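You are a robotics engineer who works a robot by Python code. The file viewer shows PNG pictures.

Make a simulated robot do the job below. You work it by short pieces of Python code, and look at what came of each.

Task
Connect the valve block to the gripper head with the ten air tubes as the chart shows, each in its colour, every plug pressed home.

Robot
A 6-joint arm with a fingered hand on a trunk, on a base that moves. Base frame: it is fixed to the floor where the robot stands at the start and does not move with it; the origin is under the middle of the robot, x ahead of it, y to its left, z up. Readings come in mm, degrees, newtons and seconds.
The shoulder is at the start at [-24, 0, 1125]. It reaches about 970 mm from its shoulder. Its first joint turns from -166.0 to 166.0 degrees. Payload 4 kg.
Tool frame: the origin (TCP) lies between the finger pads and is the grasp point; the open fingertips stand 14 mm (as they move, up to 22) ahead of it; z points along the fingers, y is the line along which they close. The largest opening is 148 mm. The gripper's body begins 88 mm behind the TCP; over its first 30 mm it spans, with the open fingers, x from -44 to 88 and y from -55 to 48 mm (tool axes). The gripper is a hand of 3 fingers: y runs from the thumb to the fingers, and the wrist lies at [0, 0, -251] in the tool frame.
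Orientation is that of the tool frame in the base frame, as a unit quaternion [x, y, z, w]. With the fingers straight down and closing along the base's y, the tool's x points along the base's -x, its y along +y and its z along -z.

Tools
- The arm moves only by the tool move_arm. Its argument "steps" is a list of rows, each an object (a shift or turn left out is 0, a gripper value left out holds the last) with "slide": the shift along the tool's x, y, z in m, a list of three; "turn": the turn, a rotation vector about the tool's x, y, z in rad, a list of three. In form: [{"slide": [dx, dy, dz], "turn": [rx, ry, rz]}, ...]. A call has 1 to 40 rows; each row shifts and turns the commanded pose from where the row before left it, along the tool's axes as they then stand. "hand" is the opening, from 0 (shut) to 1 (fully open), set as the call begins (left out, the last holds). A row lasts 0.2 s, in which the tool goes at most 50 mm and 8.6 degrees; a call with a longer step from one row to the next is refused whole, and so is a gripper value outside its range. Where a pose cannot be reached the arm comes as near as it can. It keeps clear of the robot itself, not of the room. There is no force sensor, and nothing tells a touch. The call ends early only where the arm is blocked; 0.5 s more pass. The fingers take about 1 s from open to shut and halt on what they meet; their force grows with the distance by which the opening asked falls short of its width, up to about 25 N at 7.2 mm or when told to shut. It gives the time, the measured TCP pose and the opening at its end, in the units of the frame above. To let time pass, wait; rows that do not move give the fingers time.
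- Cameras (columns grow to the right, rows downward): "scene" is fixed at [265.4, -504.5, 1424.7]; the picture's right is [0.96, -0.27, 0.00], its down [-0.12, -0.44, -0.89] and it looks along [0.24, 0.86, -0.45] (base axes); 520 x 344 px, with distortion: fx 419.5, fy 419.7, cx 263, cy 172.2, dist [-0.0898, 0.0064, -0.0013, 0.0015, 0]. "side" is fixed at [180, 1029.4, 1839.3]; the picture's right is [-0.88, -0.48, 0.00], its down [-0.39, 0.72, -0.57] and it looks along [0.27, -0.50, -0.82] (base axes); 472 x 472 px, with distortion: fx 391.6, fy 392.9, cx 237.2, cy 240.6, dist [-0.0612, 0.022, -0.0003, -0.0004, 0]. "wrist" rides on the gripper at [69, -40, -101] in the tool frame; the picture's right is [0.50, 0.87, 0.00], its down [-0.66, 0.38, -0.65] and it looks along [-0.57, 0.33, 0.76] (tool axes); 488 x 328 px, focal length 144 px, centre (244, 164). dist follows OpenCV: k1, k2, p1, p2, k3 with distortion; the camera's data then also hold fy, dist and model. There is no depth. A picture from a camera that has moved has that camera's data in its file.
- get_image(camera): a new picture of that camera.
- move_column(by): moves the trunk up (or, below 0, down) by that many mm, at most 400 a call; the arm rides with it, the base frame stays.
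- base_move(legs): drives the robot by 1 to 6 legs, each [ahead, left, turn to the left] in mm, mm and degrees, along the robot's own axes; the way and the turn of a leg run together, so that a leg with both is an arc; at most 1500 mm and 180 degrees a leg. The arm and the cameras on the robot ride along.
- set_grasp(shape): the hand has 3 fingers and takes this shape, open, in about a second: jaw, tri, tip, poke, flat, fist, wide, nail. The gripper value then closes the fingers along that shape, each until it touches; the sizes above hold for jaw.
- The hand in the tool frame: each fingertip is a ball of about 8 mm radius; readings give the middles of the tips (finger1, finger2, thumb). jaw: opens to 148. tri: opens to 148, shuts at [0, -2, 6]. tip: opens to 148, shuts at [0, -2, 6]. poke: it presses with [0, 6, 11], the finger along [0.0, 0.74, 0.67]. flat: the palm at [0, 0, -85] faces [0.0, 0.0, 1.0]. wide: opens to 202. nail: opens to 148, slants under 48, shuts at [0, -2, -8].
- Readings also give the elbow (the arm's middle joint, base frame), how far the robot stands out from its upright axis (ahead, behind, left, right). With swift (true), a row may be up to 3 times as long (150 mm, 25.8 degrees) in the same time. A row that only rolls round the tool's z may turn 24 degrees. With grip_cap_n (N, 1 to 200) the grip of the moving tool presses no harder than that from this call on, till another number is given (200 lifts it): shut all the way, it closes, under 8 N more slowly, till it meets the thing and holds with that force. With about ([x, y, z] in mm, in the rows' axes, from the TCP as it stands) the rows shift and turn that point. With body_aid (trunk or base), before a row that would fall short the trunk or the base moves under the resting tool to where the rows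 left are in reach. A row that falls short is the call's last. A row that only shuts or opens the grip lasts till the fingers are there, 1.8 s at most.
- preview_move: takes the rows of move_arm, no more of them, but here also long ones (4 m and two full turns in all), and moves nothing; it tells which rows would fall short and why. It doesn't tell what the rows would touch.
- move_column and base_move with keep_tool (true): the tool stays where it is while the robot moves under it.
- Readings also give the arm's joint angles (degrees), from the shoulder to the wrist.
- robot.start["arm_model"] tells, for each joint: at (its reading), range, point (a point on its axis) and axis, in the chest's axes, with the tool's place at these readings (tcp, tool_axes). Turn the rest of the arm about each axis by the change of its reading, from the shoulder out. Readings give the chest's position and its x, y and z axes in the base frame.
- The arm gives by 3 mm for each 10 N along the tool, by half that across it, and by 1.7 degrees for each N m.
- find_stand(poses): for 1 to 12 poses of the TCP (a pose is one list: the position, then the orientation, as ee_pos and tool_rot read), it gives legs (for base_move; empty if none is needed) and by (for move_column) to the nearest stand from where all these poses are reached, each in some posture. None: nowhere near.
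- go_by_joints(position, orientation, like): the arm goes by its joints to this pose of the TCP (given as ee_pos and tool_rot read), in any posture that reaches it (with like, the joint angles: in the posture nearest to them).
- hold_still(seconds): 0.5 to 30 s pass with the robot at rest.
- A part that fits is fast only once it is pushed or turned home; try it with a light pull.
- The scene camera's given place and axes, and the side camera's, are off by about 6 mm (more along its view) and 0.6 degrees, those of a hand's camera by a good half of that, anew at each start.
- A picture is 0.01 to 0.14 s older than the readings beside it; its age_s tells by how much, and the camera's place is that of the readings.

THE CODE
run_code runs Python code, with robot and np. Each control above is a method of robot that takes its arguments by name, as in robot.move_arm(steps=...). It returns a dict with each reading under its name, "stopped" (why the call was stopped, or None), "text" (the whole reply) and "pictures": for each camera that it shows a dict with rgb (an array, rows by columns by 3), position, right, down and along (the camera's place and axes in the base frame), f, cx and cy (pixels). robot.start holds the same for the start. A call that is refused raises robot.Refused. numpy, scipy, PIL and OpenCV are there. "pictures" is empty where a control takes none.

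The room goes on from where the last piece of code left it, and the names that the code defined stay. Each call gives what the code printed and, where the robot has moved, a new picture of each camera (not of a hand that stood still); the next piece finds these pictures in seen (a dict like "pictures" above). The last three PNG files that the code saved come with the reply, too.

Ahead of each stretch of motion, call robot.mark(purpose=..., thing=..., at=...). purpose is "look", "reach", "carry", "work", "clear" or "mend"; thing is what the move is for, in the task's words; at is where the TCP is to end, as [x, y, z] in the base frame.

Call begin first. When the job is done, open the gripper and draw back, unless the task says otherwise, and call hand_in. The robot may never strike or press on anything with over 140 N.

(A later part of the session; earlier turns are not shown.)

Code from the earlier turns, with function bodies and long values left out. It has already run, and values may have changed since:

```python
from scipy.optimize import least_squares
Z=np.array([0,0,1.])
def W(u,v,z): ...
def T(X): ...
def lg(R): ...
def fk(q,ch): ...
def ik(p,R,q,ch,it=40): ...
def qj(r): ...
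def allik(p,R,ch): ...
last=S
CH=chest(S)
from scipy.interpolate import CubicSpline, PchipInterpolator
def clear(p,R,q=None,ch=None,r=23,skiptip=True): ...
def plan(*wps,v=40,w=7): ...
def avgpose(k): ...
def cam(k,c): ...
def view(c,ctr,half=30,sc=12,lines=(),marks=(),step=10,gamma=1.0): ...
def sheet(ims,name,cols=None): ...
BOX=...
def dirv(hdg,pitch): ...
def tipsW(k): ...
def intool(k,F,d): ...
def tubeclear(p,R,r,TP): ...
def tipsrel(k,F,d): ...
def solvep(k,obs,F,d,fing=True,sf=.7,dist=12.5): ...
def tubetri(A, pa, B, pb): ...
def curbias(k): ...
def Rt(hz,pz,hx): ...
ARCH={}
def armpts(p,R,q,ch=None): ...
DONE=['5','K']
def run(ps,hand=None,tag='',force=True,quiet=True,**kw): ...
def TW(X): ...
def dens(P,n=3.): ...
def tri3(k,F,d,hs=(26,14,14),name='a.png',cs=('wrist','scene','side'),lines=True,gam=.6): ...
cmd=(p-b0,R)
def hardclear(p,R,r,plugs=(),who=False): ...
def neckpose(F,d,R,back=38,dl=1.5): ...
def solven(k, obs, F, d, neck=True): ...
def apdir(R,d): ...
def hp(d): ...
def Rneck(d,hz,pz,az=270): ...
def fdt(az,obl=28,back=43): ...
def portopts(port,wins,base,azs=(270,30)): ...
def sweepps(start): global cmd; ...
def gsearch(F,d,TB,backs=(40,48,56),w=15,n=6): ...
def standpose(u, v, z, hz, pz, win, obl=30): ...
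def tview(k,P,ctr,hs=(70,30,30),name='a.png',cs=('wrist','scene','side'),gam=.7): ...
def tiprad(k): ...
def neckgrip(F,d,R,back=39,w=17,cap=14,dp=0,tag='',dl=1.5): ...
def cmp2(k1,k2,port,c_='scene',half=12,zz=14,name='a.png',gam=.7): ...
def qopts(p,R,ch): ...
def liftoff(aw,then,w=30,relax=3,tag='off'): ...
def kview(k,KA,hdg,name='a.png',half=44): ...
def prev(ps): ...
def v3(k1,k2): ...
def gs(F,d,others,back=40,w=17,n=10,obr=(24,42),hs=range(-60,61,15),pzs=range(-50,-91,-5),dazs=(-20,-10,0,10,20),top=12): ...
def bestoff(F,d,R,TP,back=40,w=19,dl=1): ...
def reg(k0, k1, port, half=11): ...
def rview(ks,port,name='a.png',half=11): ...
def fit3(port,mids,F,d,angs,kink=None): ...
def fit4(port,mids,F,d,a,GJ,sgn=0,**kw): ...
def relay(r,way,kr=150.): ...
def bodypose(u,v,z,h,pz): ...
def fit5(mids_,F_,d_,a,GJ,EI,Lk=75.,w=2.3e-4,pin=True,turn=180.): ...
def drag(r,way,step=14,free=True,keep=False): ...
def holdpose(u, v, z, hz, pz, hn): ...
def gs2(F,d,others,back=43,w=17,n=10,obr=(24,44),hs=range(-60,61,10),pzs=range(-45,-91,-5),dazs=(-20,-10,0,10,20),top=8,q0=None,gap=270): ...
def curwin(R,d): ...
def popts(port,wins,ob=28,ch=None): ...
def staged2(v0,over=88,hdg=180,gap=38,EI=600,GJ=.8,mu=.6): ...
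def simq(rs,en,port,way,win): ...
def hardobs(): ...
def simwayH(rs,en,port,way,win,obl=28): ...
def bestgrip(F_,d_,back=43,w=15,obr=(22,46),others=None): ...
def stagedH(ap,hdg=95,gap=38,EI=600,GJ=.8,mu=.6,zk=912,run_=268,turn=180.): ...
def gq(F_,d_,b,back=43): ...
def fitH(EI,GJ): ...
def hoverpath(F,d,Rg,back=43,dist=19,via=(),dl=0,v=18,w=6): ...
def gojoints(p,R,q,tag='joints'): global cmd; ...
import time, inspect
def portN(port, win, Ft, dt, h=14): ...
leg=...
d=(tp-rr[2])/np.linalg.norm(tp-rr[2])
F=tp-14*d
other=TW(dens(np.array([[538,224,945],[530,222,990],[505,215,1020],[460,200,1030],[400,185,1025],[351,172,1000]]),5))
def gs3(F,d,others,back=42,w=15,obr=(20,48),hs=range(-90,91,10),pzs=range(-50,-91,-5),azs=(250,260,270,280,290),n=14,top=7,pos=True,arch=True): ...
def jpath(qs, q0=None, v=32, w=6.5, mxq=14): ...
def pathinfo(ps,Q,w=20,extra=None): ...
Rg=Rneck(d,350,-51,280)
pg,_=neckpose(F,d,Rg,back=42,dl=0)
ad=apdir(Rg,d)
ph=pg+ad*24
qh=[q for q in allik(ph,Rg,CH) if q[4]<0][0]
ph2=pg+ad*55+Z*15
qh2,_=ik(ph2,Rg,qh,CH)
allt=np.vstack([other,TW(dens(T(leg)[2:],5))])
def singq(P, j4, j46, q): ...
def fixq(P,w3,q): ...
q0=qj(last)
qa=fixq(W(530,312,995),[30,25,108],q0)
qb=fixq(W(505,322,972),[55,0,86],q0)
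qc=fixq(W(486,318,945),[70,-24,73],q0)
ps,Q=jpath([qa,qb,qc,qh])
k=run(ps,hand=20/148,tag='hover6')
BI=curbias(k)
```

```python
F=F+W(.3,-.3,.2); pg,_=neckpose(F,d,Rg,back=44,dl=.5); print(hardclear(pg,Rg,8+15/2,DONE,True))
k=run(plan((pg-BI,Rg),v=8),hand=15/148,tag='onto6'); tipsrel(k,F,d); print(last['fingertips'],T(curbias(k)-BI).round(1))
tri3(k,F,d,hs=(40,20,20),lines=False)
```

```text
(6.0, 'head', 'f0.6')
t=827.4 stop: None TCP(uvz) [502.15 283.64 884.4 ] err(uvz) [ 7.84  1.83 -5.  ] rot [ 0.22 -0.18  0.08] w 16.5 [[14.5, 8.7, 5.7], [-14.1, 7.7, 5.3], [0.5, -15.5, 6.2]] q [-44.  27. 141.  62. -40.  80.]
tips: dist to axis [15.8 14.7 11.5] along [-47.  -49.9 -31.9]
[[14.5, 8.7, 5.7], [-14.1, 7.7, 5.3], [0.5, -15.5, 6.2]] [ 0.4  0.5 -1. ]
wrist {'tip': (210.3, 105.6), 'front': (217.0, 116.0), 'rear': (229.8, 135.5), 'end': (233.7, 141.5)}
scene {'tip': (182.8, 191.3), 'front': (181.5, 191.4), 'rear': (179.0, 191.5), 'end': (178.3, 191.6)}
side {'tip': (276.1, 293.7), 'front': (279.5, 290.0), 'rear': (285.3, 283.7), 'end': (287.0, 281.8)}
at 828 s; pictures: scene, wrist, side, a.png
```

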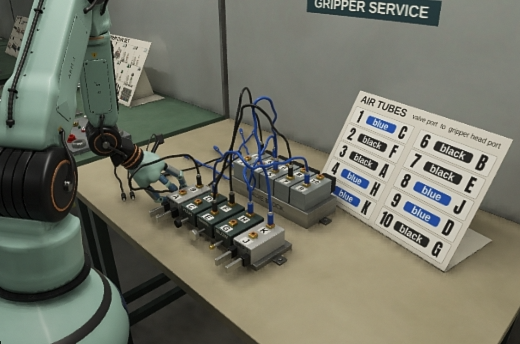

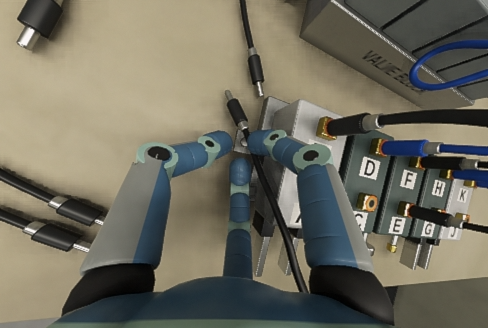

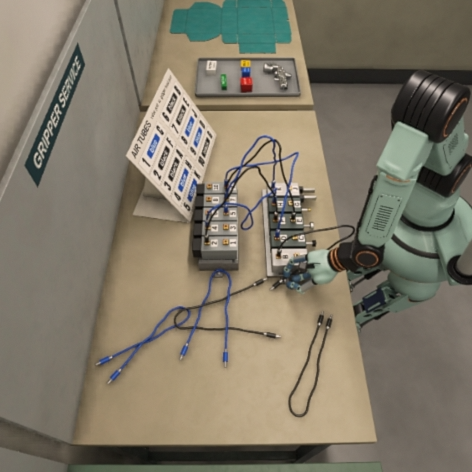

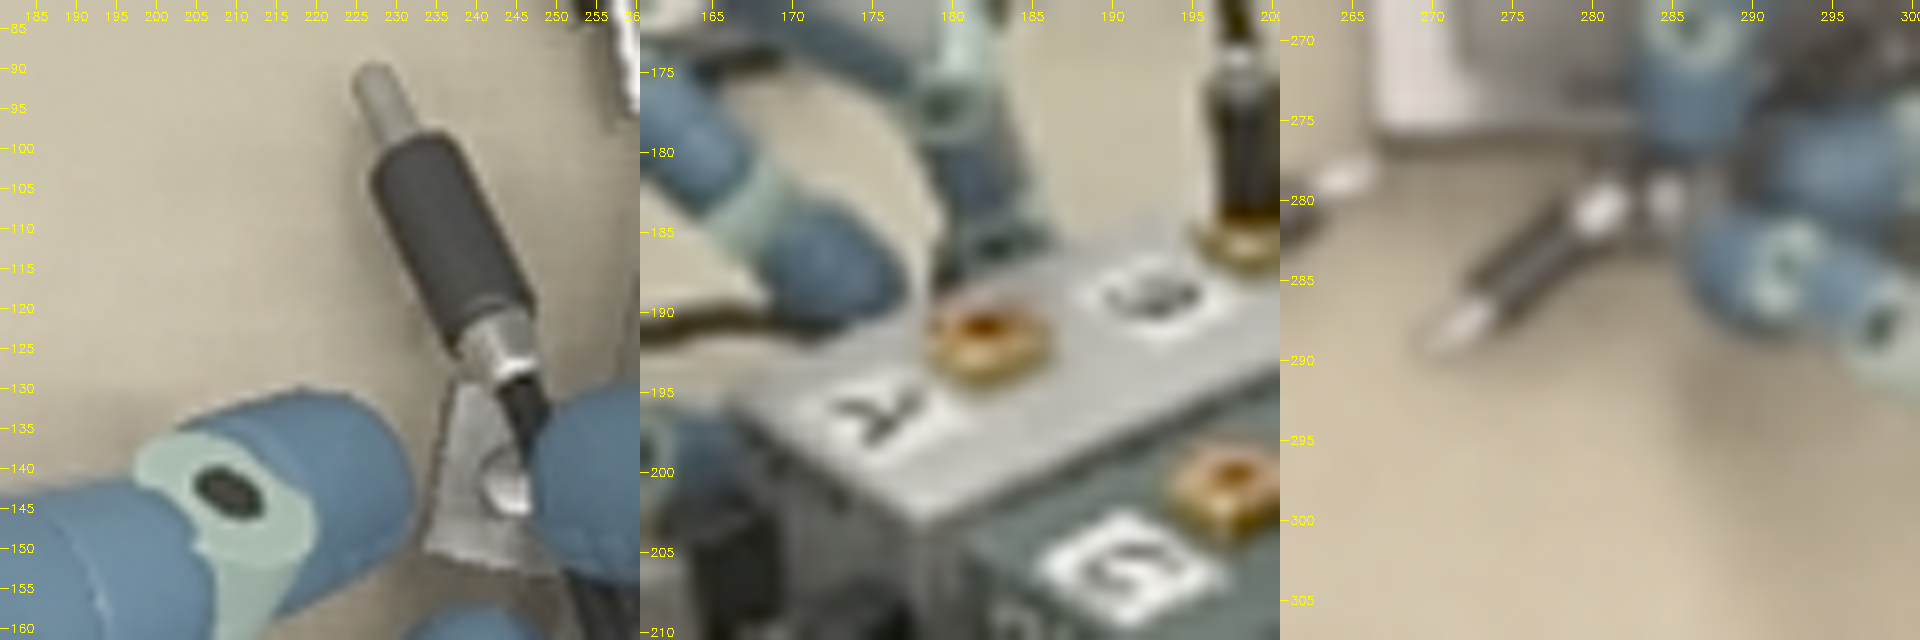

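```python
F,d=solvep(k,[('wrist','tip',(226.6,91.6)),('wrist','front',(232,101.8)),('wrist','rear',(242.2,122.5)),('wrist','end',(244.8,127.8)),('side','tip',(269.7,289.3),.6),('side','front',(273.3,286.5),.6),('side','rear',(279.4,281.4),.6)],F,d,fing=False); print(T(F),hp(d),T(F+14*d)); tipsrel(k,F,d); intool(k,F,d)
cw=cam(k,'wrist'); sd=cam(k,'side'); cs=cam(k,'scene'); p,R=avgpose(k)
legw=[(249,135),(254,156),(262,175),(275,205),(287,245),(298,285)]
lg_=tubetri(cw,legw,cs,[(182,192),(172,191),(166,190.2),(160,191.5),(152,192),(142,192),(135,190)])
print(((lg_-p)@R).round(0)); print(T(tipsW(k)).round(1))
sheet([view(cs,(160,180),40,10,gamma=.6,step=5),view(sd,(315,255),50,8,gamma=.6,step=10)],'b.png',2)
```

```text
res [ 0.2 -0.3 -0.   0.6 -0.5 -1.   0.4  0.7 -0.4  0.7 -0.1  0.1  0.7 -0.5]
[551.94 295.26 860.28] (31, -28) [562.56 301.7  853.82]
tips: dist to axis [ 5.4 23.1 23.9] along [-52.3 -58.  -40.6]
in tool F [ 20.37 -21.19  48.51] d [ 0.21 -0.59  0.78] a' 51 az -70
(249, 135) [523. 277. 877.] 1.7
(254, 156) [505. 270. 885.] 0.1
(262, 175) [491. 264. 895.] 0.1
(275, 205) [472. 254. 907.] 0.1
(287, 245) [449. 246. 920.] 0.0
(298, 285) [428. 238. 929.] 0.1
[[ 12.   2.  19.]
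 [  4.  12.   3.]
 [  1.  21. -13.]
 [ -4.  34. -33.]
 [-12.  45. -57.]
 [-21.  57. -76.]]
[[515.1 271.4 889.1]
 [493.3 277.1 871.4]
 [509.4 297.4 880.4]]
at 828 s; pictures: b.png
```

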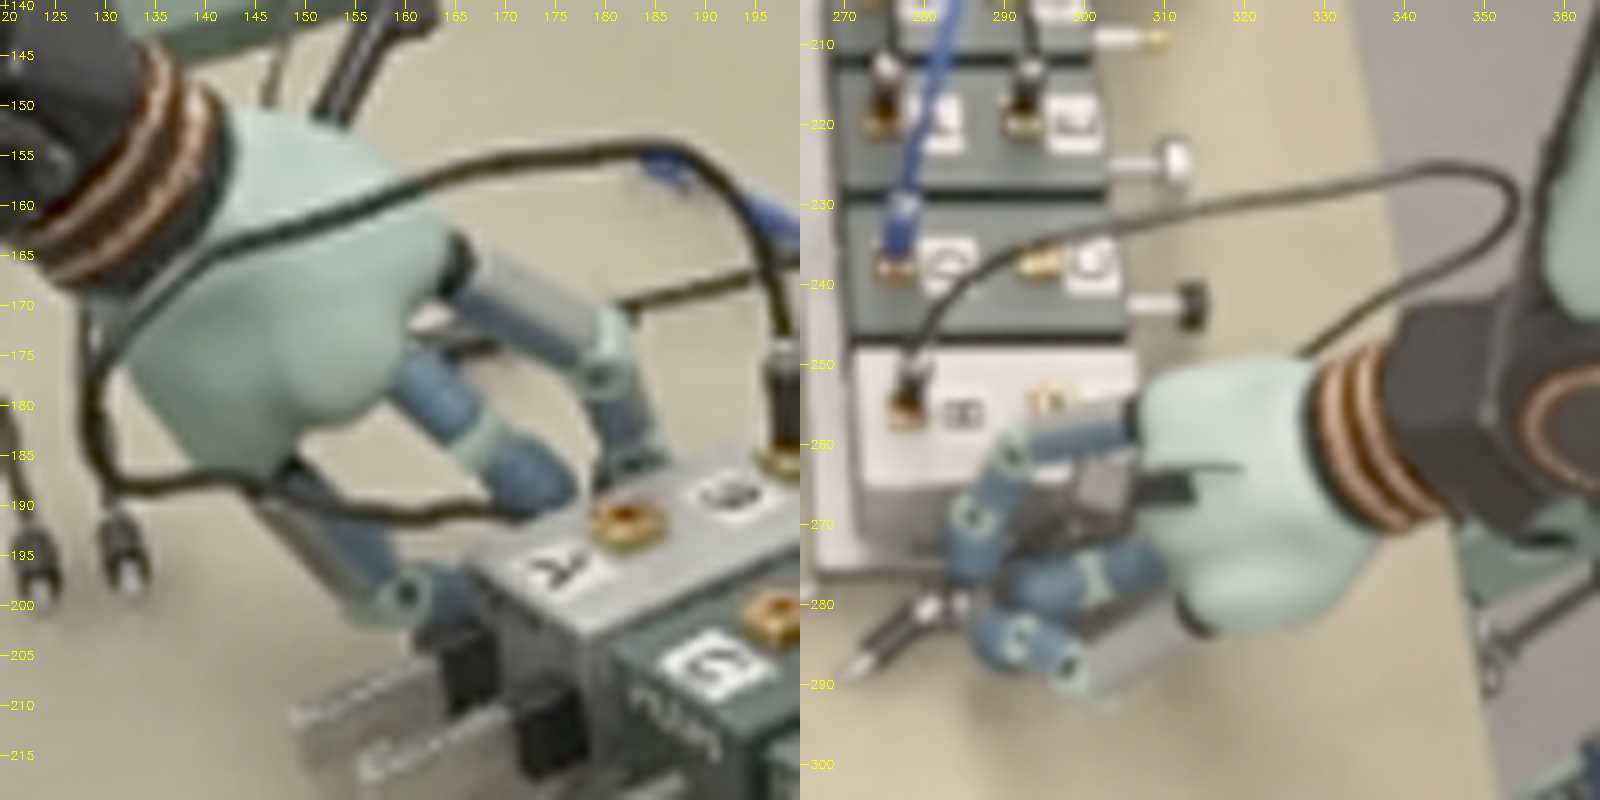

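```python
for hz,pz,az in ((350,-51,290),(345,-50,285),(350,-50,280),(345,-52,280)):
    R_=Rneck(d,hz,pz,az); p_,_=neckpose(F,d,R_,back=42,dl=0); print(hz,pz,az,'obl %.0f'%np.degrees(np.arccos(d@R_[:,2])),T(p_).round(1),hardclear(p_,R_,8+15/2,DONE,True),hardclear(p_,R_,8+8/2,DONE,True),(R.T@(p_-p)).round(1),np.degrees(np.linalg.norm(lg(R_@R.T))).round())
print(hardclear(p,R,8+16.5/2,DONE,True))
```

```text
350 -51 290 obl 39 [516.4 276.6 884.3] (0.2, 'head', 'f0.6') (1.8, 'head', 'f0.7') [11.6  3.4  9.7] 0.0
345 -50 285 obl 42 [516.4 277.  884.3] (0.4, 'head', 'f0.6') (2.3, 'head', 'f0.7') [11.5  3.1  9.7] 4.0
350 -50 280 obl 38 [516.3 276.6 884.3] (-3.1, 'head', 'f0.6') (-1.7, 'head', 'f0.7') [11.5  3.5  9.7] 9.0
345 -52 280 obl 42 [516.5 276.9 884.4] (-2.6, 'head', 'f0.6') (-0.8, 'head', 'f0.7') [11.7  3.1  9.7] 10.0
(5.8, 'head', 'f0.6')
at 828 s; pictures: none, as the robot has not moved
```

```python
p,R=cmd; pn=p+R@np.array([10.5,2.2,8.]); print(hardclear(pn+BI,R,8+13/2,DONE,True))
k=run([(p+R@np.array([5,.5,1.5]),R),(p+R@np.array([9,1.5,5.5]),R),(pn,R)],hand=13/148,tag='onto6b'); tipsrel(k,F,d); print(last['fingertips'],T(curbias(k)-BI).round(1))
tri3(k,F,d,hs=(40,20,20))
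```

```text
(1.9, 'head', 'f0.6')
t=828.9 stop: None TCP(uvz) [514.61 277.45 885.7 ] err(uvz) [ 7.8   0.37 -4.05] rot [ 0.12 -0.15  0.04] w 12.8 [[11.5, 6.9, 4.5], [-13.3, 8.5, 6.6], [0.3, -13.8, 5.7]] q [-41.  27. 140.  60. -39.  79.]
tips: dist to axis [12.1 13.6 13.3] along [-46.2 -50.7 -35.5]
[[11.5, 6.9, 4.5], [-13.3, 8.5, 6.6], [0.3, -13.8, 5.7]] [ 0.2  0.1 -0.4]
wrist {'tip': (218.8, 102.1), 'front': (223.9, 113.1), 'rear': (233.5, 133.7), 'end': (236.4, 140.0)}
scene {'tip': (190.8, 190.4), 'front': (188.8, 190.5), 'rear': (185.3, 190.7), 'end': (184.3, 190.7)}
side {'tip': (269.5, 289.7), 'front': (273.2, 286.6), 'rear': (279.8, 281.1), 'end': (281.7, 279.5)}
at 829 s; pictures: scene, wrist, side, a.png
```

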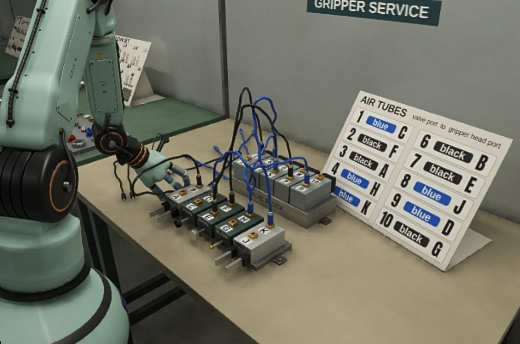

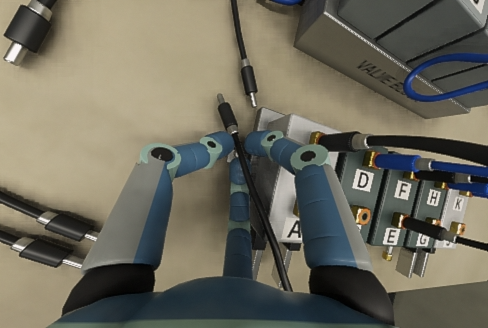

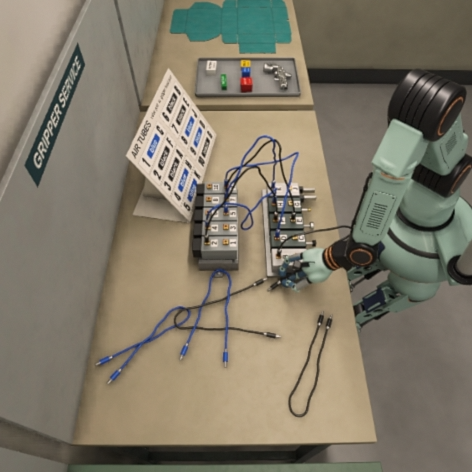

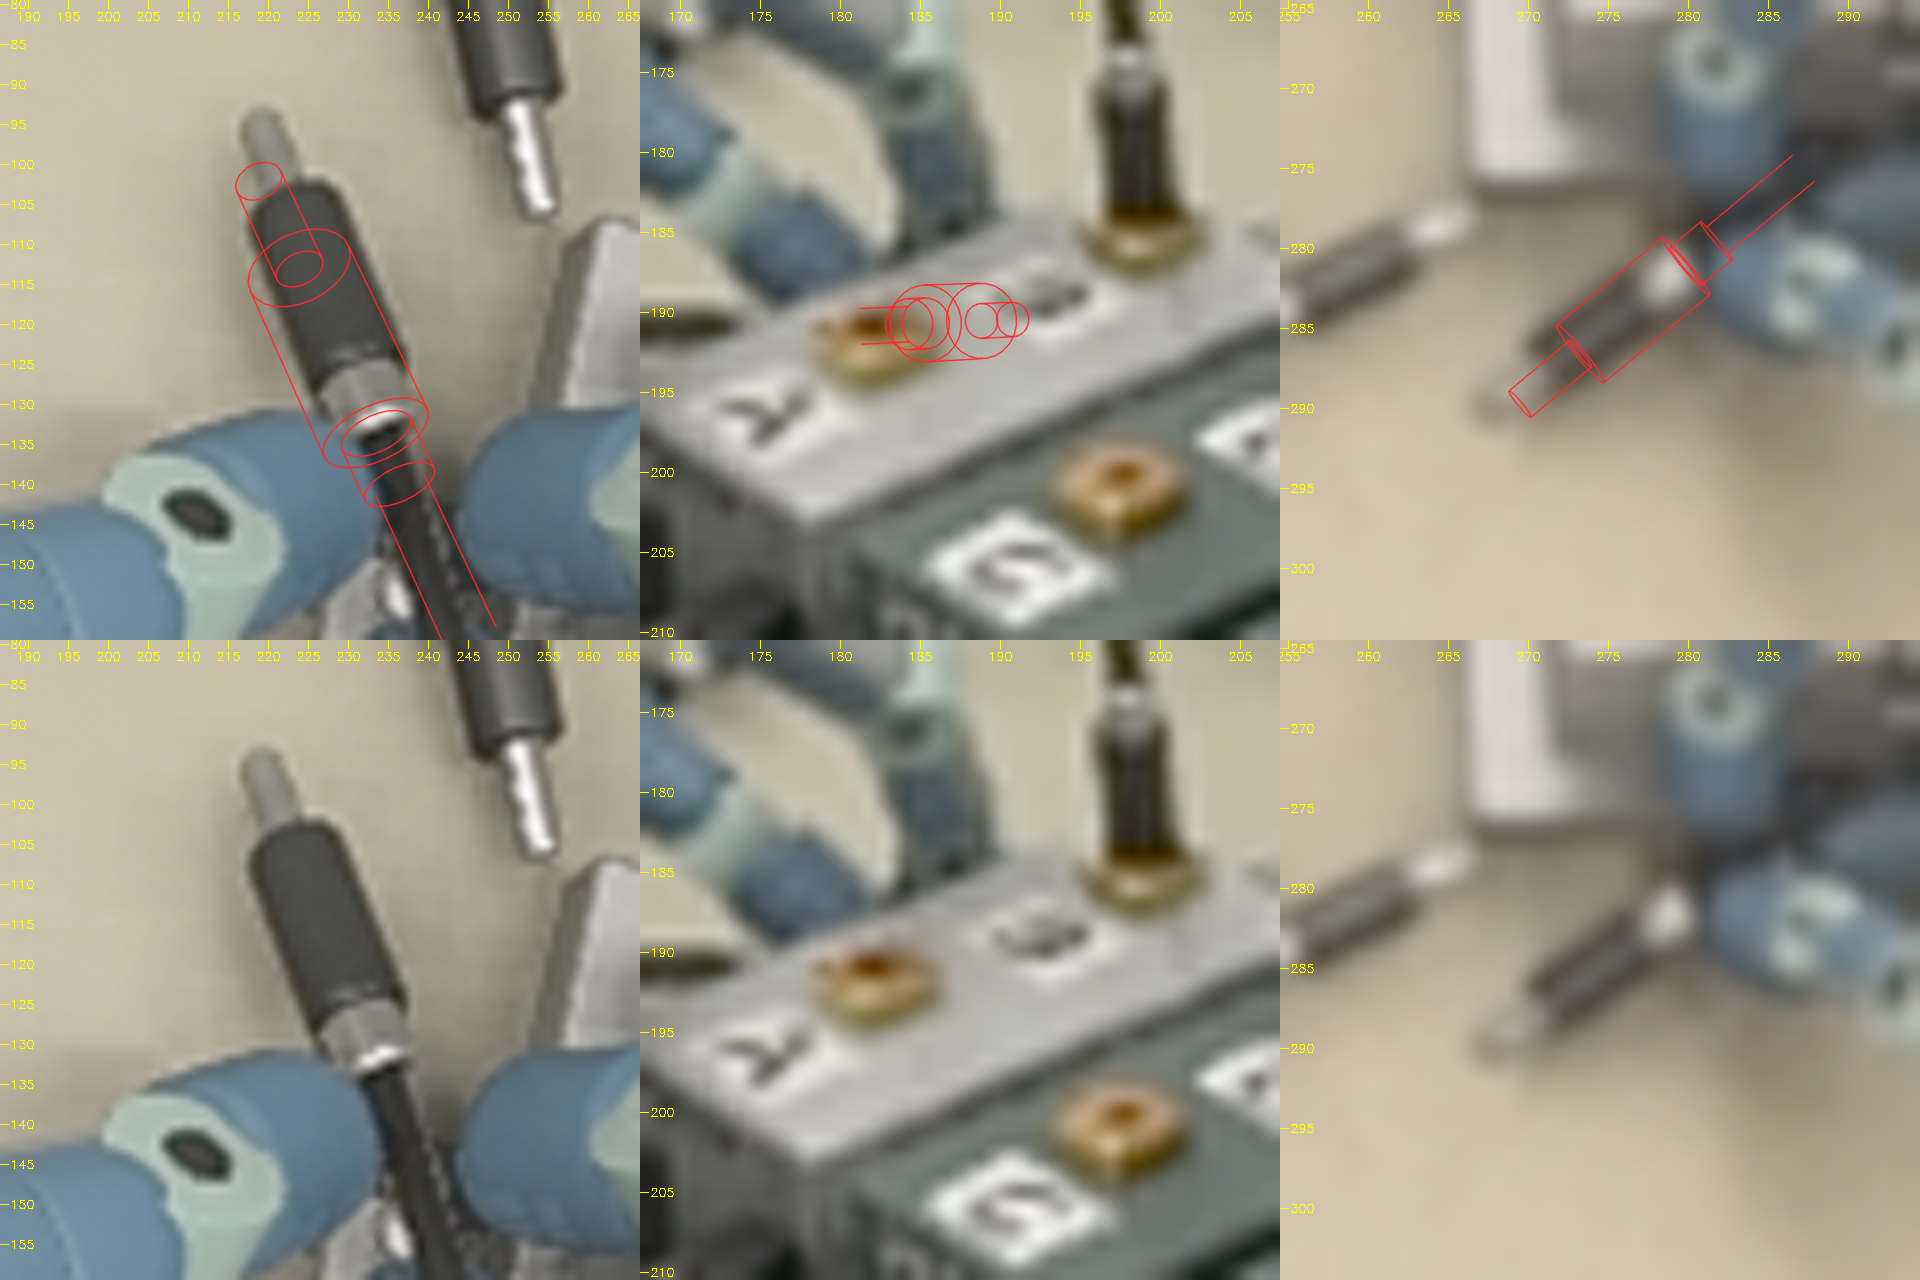

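```python
F,d=solvep(k,[('wrist','tip',(219.0,95.2)),('wrist','front',(223.4,106.0)),('wrist','rear',(231.6,125.8)),('wrist','end',(233.8,131.2)),('side','tip',(267.5,290.0),.6),('side','front',(271.2,286.9),.6),('side','rear',(277.6,282.3),.6)],F,d,fing=False); print(T(F),hp(d),T(F+14*d)); tipsrel(k,F,d); intool(k,F,d)
tipP=F+14*d; d2=dirv(hp(d)[0]-7,-34); F2=tipP-14*d2; R2=Rneck(d2,352,-51,284); p2,_=neckpose(F2,d2,R2,back=42,dl=0); print(T(p2),'obl %.0f'%np.degrees(np.arccos(d2@R2[:,2])),np.degrees(np.linalg.norm(lg(R2@cmd[1].T))),hardclear(p2,R2,12,DONE,True),T(p2-BI-cmd[0]))
ps=[cmd,cmd]+plan((p2-BI,R2),v=4,w=3); print(len(ps))
k=run(ps,hand=8.5/148,tag='ring6',grip_cap_n=14); print(last['fingertips']); F,d=F2,d2
tri3(k,F,d,hs=(40,20,20))
```

```text
res [ 0.2  0.5 -0.2 -0.6 -0.4 -0.7  0.3  0.8 -0.4  0.2 -0.2  0.4  0.3 -0.5]
[558.23 297.38 861.1 ] (27, -31) [568.88 302.8  853.81]
tips: dist to axis [10.6 20.9 11. ] along [-51.2 -54.9 -41.7]
in tool F [ 14.63 -27.19  44.06] d [ 0.19 -0.52  0.84] a' 57 az -70
[521.52 287.45 889.79] obl 26 12.059773080359895 (8.5, 'head', 'f0.7') [7.2  9.82 3.87]
8
t=831.5 stop: None TCP(uvz) [522.58 288.58 888.6 ] err(uvz) [ 8.56  1.68 -5.02] rot [-0.01 -0.27 -0.07] w 9.9 [[10.0, 4.3, 4.0], [-8.3, 3.0, 4.3], [0.9, -10.3, 4.8]] q [-41.  27. 139.  60. -39.  90.]
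[[10.0, 4.3, 4.0], [-8.3, 3.0, 4.3], [0.9, -10.3, 4.8]]
wrist {'tip': (223.4, 110.9), 'front': (226.9, 119.9), 'rear': (233.8, 137.6), 'end': (236.0, 143.3)}
scene {'tip': (192.4, 189.5), 'front': (189.8, 188.9), 'rear': (185.2, 187.8), 'end': (183.8, 187.5)}
side {'tip': (267.3, 290.1), 'front': (271.2, 287.5), 'rear': (278.2, 283.0), 'end': (280.2, 281.6)}
at 832 s; pictures: scene, wrist, side, a.png
```

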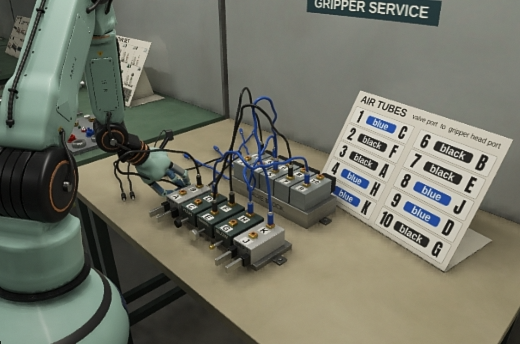

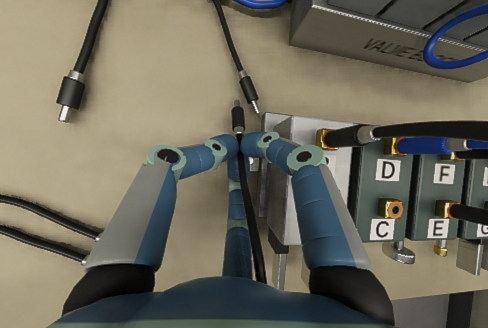

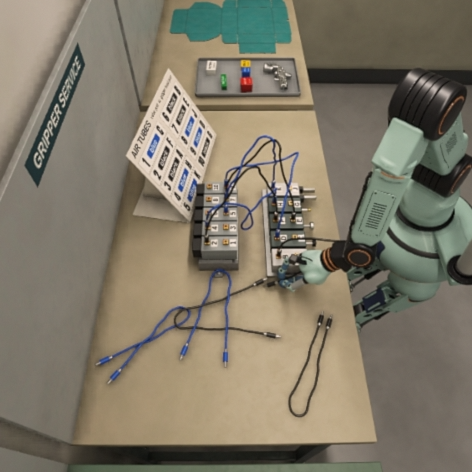

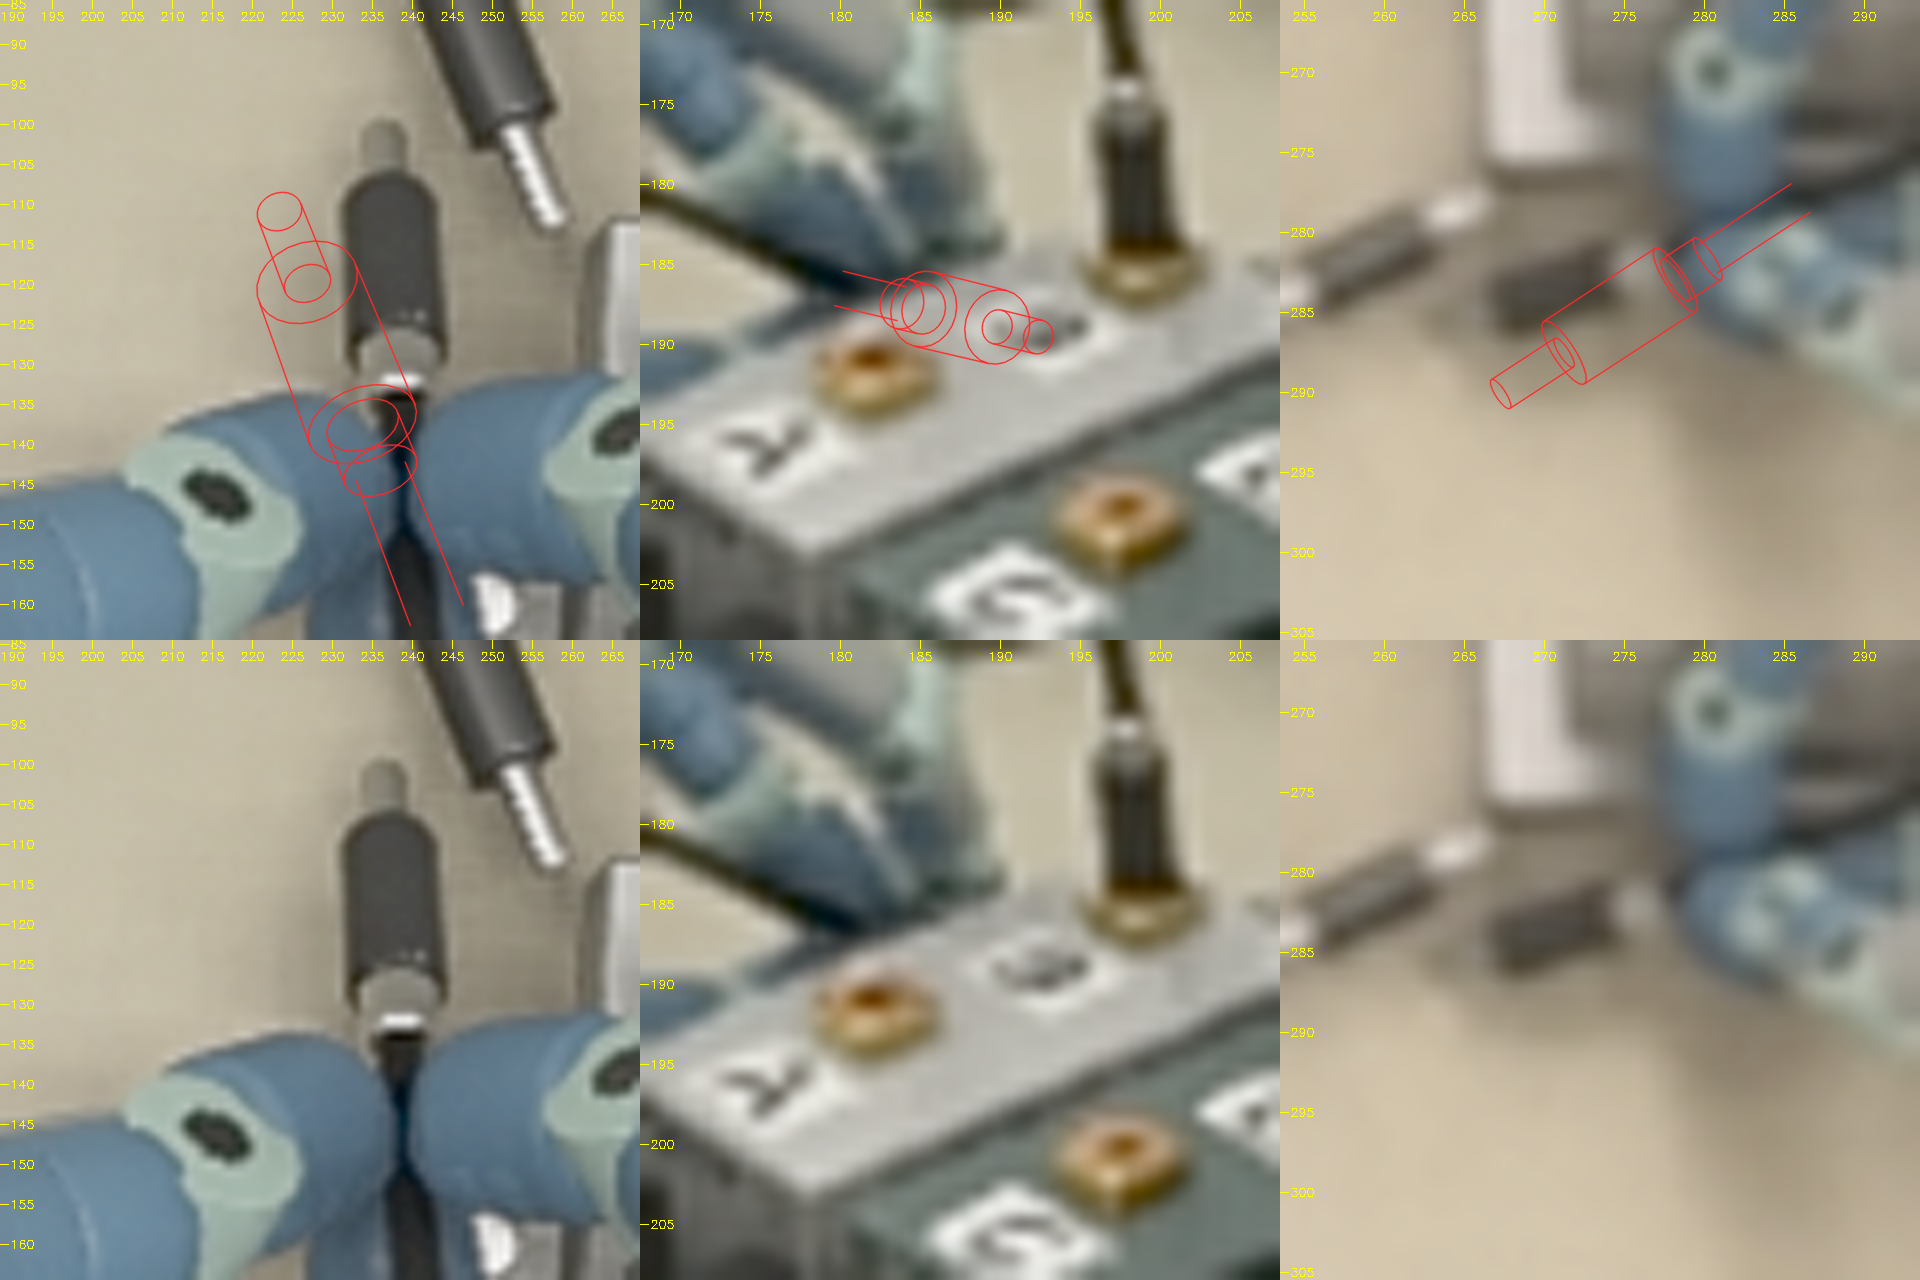

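```python
F,d=solven(k,[('wrist','tip',(236.5,101.8)),('wrist','front',(237.1,110.8)),('wrist','rear',(238.2,128.6)),('wrist','end',(238.6,133.5)),('side','tip',(263.4,286.2),.7),('side','front',(267.3,284.6),.6),('side','rear',(274.4,282.2),.6)],F,d,neck=.3); print(T(F),hp(d),T(F+14*d)); Ft,dt=intool(k,F,d)
tri3(k,F,d,hs=(30,20,20))
for n,v in ARCH.items(): print(n,T(v[::12]).round().astype(int).tolist())
```

```text
res [ 0.   0.3 -0.  -0.1  0.  -0.8 -0.   0.7 -0.6 -0.  -0.2  0.2  0.5 -0.1 -0.1 -0.1 -0.2] back 50.1
[568.71 289.05 860.23] (2, -33) [580.41 289.52 852.55]
in tool F [ 14.54 -12.51  51.22] d [ 0.24 -0.22  0.95] a' 71 az -43
wrist {'tip': (236.5, 101.9), 'front': (237.1, 110.7), 'rear': (238.2, 128.2), 'end': (238.6, 133.8)}
scene {'tip': (198.5, 190.1), 'front': (195.1, 189.2), 'rear': (188.9, 187.6), 'end': (187.0, 187.1)}
side {'tip': (262.9, 286.2), 'front': (267.2, 284.7), 'rear': (274.7, 282.1), 'end': (276.9, 281.4)}
5K [[538, -32, 914], [539, -30, 974], [542, -14, 1031], [551, 7, 1087], [563, 19, 1145], [596, 30, 1183], [632, 39, 1135], [652, 63, 1087], [679, 90, 1040], [686, 96, 982]]
4H [[538, 32, 914], [540, 38, 973], [560, 76, 1011], [605, 111, 1000], [629, 141, 955], [600, 123, 939], [611, 115, 997], [662, 118, 1026], [717, 140, 1024], [738, 148, 971]]
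2F [[538, 96, 914], [541, 99, 973], [551, 106, 1032], [572, 114, 1088], [600, 124, 1140], [642, 144, 1156], [675, 167, 1108], [705, 184, 1058], [732, 197, 1007]]
7E [[486, 96, 914], [493, 95, 973], [511, 84, 1029], [527, 70, 1085], [541, 56, 1144], [577, 33, 1156], [621, 40, 1116], [660, 50, 1070], [683, 47, 1015], [686, 44, 955]]
9D [[686, -8, 949], [682, -5, 1008], [628, -10, 1032], [569, -10, 1041], [511, -18, 1053], [485, 0, 1086], [503, 54, 1068], [516, 100, 1033], [532, 145, 996], [538, 160, 938]]
at 832 s; pictures: a.png
```

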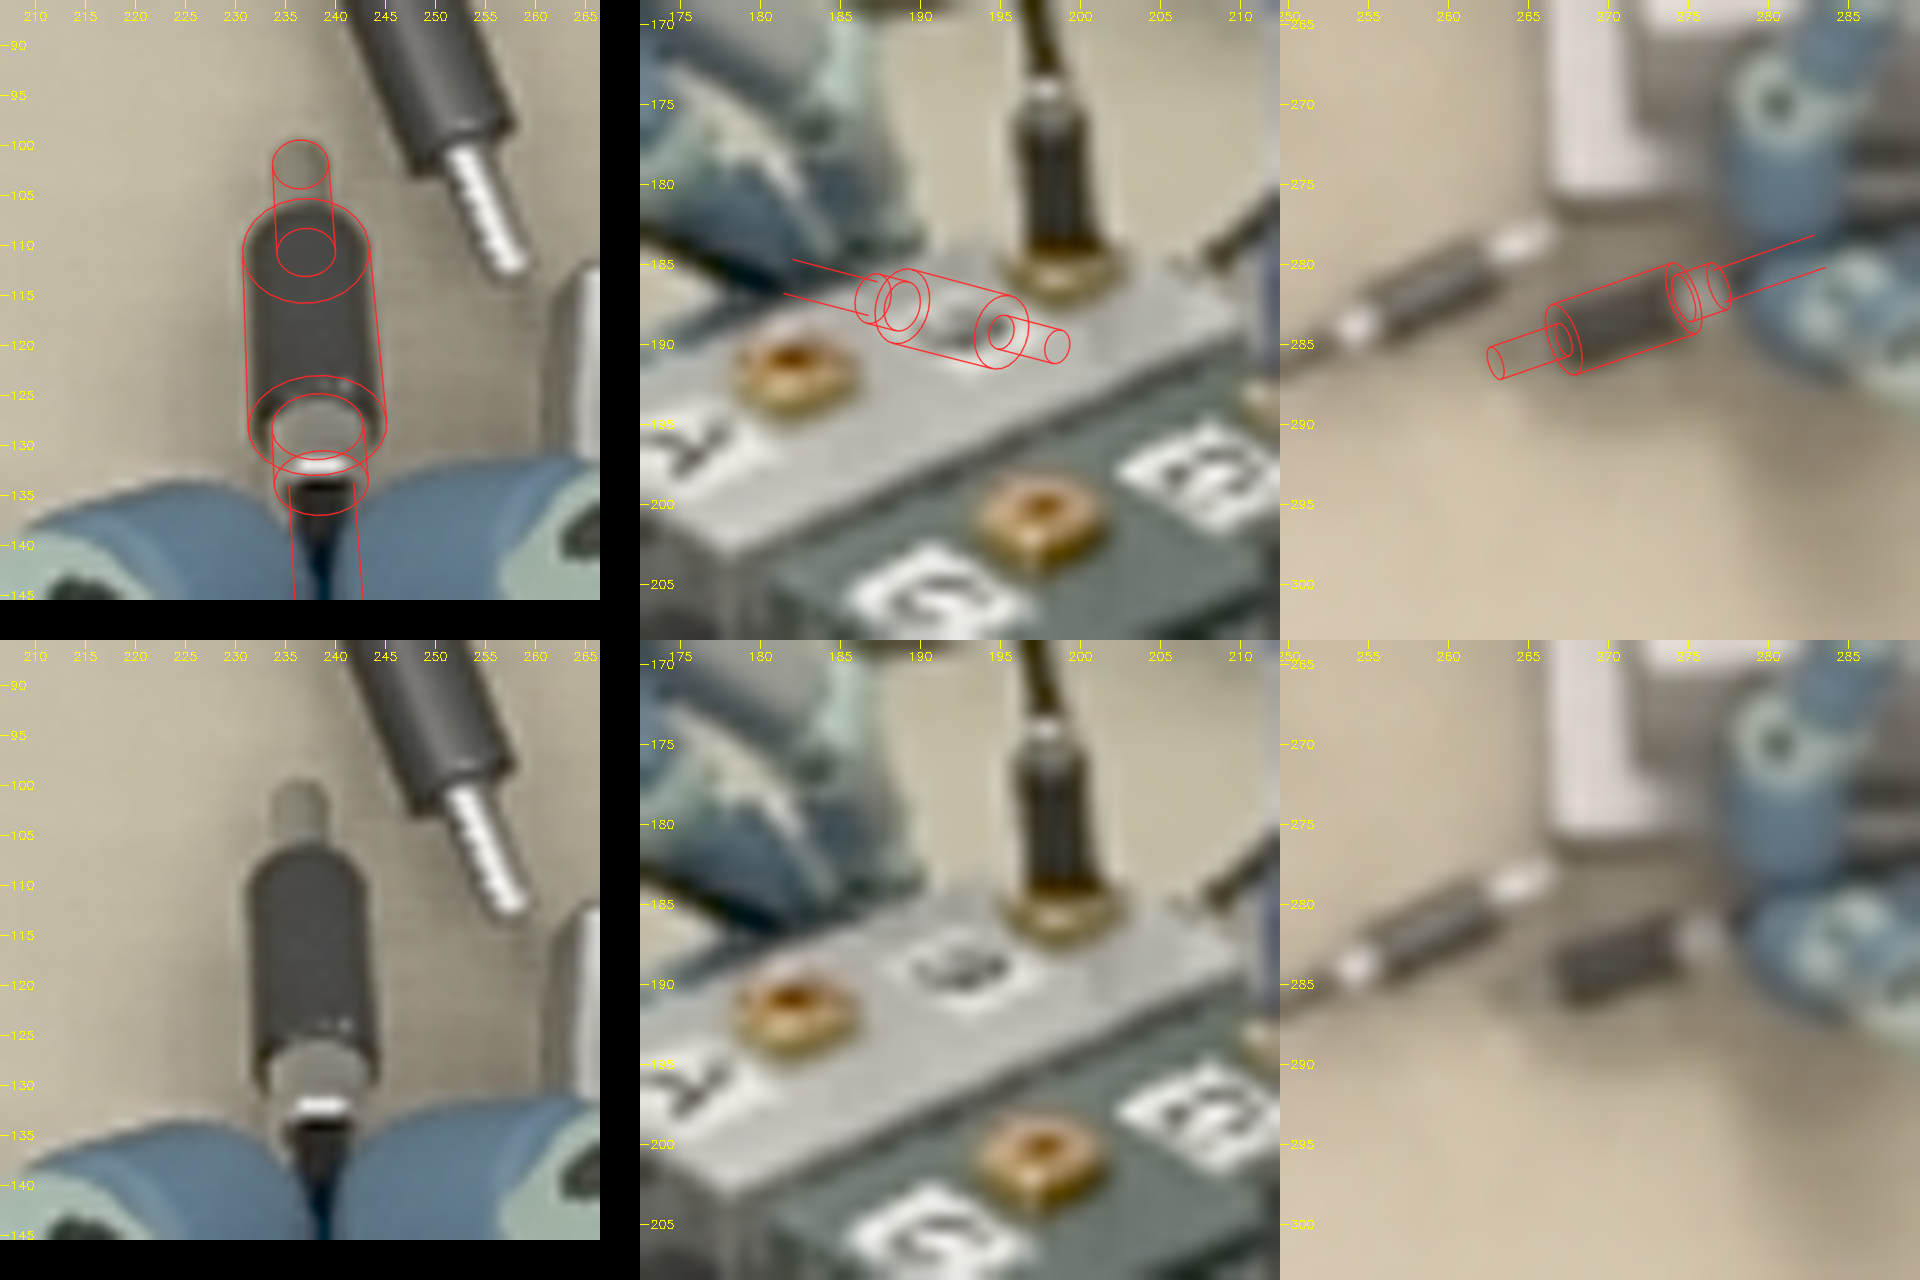

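```python
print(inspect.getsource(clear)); print(BOX); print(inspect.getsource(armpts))
for ob in (5,18,32):
    dt_=np.array([np.sin(np.radians(ob))*.3,-np.sin(np.radians(ob))*.95,np.cos(np.radians(ob))]); Ft_=np.array([0,0,5.])+45*dt_
    for win in (195,210,225,240):
        p,R=portN('6',win,Ft_,dt_,h=-8); q=[q for q in allik(p,R,CH) if q[4]>0][0]; A=armpts(p,R,q)
        print(ob,win,q.round().astype(int),clear(p,R,q,CH),'fing',{n:int(tubeclear(p,R,10,v)) for n,v in ARCH.items() if tubeclear(p,R,10,v)<12},hardclear(p,R,20,DONE,True))
```

```text
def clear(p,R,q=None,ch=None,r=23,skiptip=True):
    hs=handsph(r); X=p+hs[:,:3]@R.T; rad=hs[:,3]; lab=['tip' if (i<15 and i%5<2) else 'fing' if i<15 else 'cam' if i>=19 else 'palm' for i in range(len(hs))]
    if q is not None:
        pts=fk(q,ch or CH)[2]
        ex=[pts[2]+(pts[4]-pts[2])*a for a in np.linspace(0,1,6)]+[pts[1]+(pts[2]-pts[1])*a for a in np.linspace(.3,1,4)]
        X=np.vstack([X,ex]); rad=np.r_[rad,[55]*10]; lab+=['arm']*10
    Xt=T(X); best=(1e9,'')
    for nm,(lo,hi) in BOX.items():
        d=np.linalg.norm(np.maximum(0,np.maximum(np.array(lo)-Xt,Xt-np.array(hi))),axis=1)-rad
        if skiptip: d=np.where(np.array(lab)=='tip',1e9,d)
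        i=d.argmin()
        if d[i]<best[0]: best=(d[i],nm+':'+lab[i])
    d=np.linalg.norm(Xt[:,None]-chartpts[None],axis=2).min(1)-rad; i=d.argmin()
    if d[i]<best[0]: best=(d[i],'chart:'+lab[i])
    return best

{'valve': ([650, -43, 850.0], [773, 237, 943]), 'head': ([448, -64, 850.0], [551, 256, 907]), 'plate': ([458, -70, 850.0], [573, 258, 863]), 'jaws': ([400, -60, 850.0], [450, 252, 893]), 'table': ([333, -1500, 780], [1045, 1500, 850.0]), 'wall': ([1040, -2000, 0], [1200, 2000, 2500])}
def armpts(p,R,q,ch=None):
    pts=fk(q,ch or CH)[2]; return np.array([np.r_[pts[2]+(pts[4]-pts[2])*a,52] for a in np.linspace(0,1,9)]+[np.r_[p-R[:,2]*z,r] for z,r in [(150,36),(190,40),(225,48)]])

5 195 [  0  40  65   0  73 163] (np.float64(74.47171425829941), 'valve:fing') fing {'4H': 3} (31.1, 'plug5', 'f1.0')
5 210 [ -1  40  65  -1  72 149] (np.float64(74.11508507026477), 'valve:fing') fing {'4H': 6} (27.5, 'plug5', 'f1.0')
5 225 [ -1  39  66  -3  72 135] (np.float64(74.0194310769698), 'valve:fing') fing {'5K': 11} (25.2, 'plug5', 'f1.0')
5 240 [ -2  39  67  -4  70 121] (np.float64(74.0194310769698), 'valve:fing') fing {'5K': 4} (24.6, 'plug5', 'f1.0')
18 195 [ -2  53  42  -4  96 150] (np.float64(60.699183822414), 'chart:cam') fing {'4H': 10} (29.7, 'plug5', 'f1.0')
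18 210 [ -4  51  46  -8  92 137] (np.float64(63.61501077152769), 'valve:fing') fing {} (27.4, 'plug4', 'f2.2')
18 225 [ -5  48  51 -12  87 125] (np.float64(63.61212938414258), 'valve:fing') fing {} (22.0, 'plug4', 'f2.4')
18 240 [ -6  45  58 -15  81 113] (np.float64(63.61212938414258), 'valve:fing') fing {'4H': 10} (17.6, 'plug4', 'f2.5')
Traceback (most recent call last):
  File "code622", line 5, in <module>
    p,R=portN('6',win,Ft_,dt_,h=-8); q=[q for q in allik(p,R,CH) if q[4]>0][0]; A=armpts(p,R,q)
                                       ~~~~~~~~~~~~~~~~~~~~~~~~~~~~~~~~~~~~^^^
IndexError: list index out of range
at 832 s; pictures: none, as the robot has not moved
```

```python
q0=qj(last); print(q0)
def qof(P,R,q):
    q,ok=ik(P,R,q,CH,80); assert ok; return q
qa=fixq(W(535,296,920),[62,-20,87],q0); qb=fixq(W(560,302,960),[50,0,96],qa)
qc=fixq(W(610,305,1005),[28,24,120],qb)
qd=qof(W(700,290,1050),Rt(20,-84,318),qc); qe=qof(W(765,215,1066),Rt(200,-86,308),qd); qf=qof(W(770,140,1062),Rt(200,-82,303),qe)
Fn,dn=np.array([6,-10,52.]),dirv(0,0)*0+np.array([.12,-.22,.968])
p6,R6=portN('6',212,Fn,dn,h=22); qg=qof(p6,R6,qf)
print(np.array([qa,qb,qc,qd,qe,qf,qg]).round())
ps,Q=jpath([qa,qb,qc,qd,qe,qf,qg],v=28); ps[-1]=(p6-BI,R6); pathinfo(ps,Q,8); prev(ps)
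O=np.vstack(list(ARCH.values())); print('plug',[int(np.linalg.norm((p_+BI+np.array([R_@(Fn+t*dn) for t in (14,0,-12,-25)]))[:,None]-O[None],axis=2).min()-9.5) for p_,R_ in ps]); print([T(p_+BI+R_@(Fn+14*dn)).round().astype(int).tolist() for p_,R_ in ps[::2]]); print(min(clear(p_+BI,R_,q_,CH) for (p_,R_),q_ in zip(ps[6:],Q[6:])))
```

```text
[-41.3  27.1 139.   60.5 -38.6  90.1]
[[-34.  18. 136.  62. -20.  87.]
 [-25.  13. 131.  50.   0.  96.]
 [-18.  14. 115.  28.  24. 120.]
 [-20.  29.  78.  -3.  60. 153.]
 [-11.  45.  44.  -2.  87. 153.]
 [ -5.  49.  38.  -3.  93. 152.]
 [ -2.  47.  46.  -5.  93. 133.]]
rows 22 hard [13, 17, 21, 32, 45, 60, 76, 86, 96, 97, 93, 95, 87, 78, 73, 69, 71, 67, 70, 68, 61, 53]
tubes [80, 80, 81, 84, 88, 85, 67, 69, 74, 56, 50, 61, 61, 52, 42, 32, 33, 38, 43, 40, 35, 29]
tcp [[525, 290, 901], [536, 297, 923], [559, 302, 959], [596, 303, 990], [638, 307, 1027], [691, 290, 1045], [740, 273, 1066], [763, 222, 1067], [769, 164, 1063], [769, 116, 1061], [751, 100, 1047]]
preview: every row is in reach | fingertips at the last pose, as now bent (base frame): [[606.0, 441.0, 1034.0], [589.0, 445.0, 1036.0], [599.0, 456.0, 1031.0]]
plug [127, 129, 133, 139, 145, 152, 160, 152, 135, 111, 91, 86, 70, 50, 35, 31, 32, 30, 41, 43, 41, 39]
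[[574, 295, 854], [580, 309, 874], [598, 323, 909], [629, 329, 937], [663, 329, 969], [712, 298, 982], [756, 277, 1001], [775, 223, 1000], [776, 162, 997], [775, 113, 994], [752, 98, 980]]
(np.float64(68.56513106111811), 'valve:fing')
at 832 s; pictures: scene, wrist, side
```

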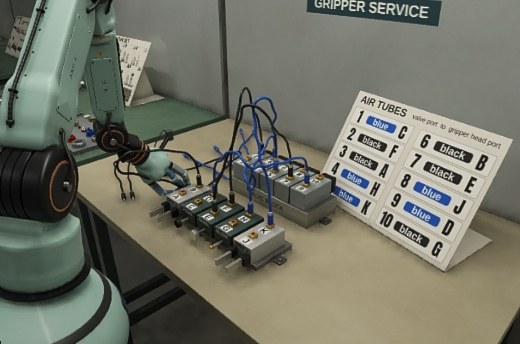

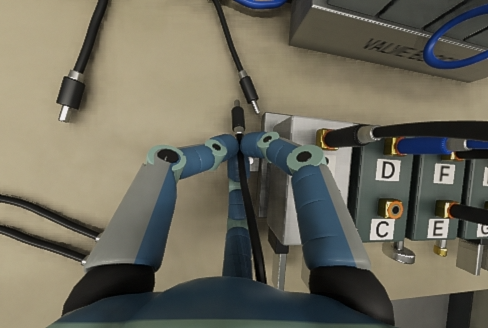

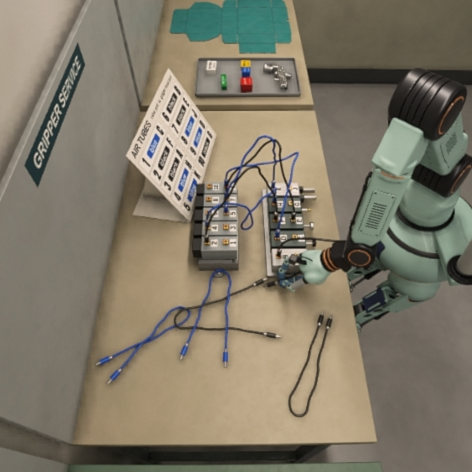

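```python
robot.mark(purpose='carry',thing='plug of the black tube to port 6',at=[float(x) for x in p6])
PS6=ps
k=run([cmd]*2+ps[:13],hand=3.5/148,tag='carry6a',grip_cap_n=14); print(last['fingertips'])
p,R=avgpose(k); F,d=p+R@Ft,R@dt; tri3(k,F,d,hs=(30,20,20))
```

```text
Traceback (most recent call last):
  File "code624", line 3, in <module>
    k=run([cmd]*2+ps[:13],hand=3.5/148,tag='carry6a',grip_cap_n=14); print(last['fingertips'])
  File "code184", line 3, in run
    k=_run0(ps,hand=hand,tag=tag,force=force,quiet=quiet,**kw); shot(k); return k
  File "code113", line 6, in run
    if not ok or md>32 or (not force and cl[0]<0): raise RuntimeError('path not ok %s %s %s %s'%(ok,md,cl,q.round()))
                                                   ^^^^^^^^^^^^^^^^^^^^^^^^^^^^^^^^^^^^^^^^^^^^^^^^^^^^^^^^^^^^^^^^^^
RuntimeError: path not ok True 39.782375275826666 (np.float64(15.188331563319025), 'head:fing') [-17.  36.  61.  -2.  74. 153.]
at 832 s; pictures: none, as the robot has not moved
```

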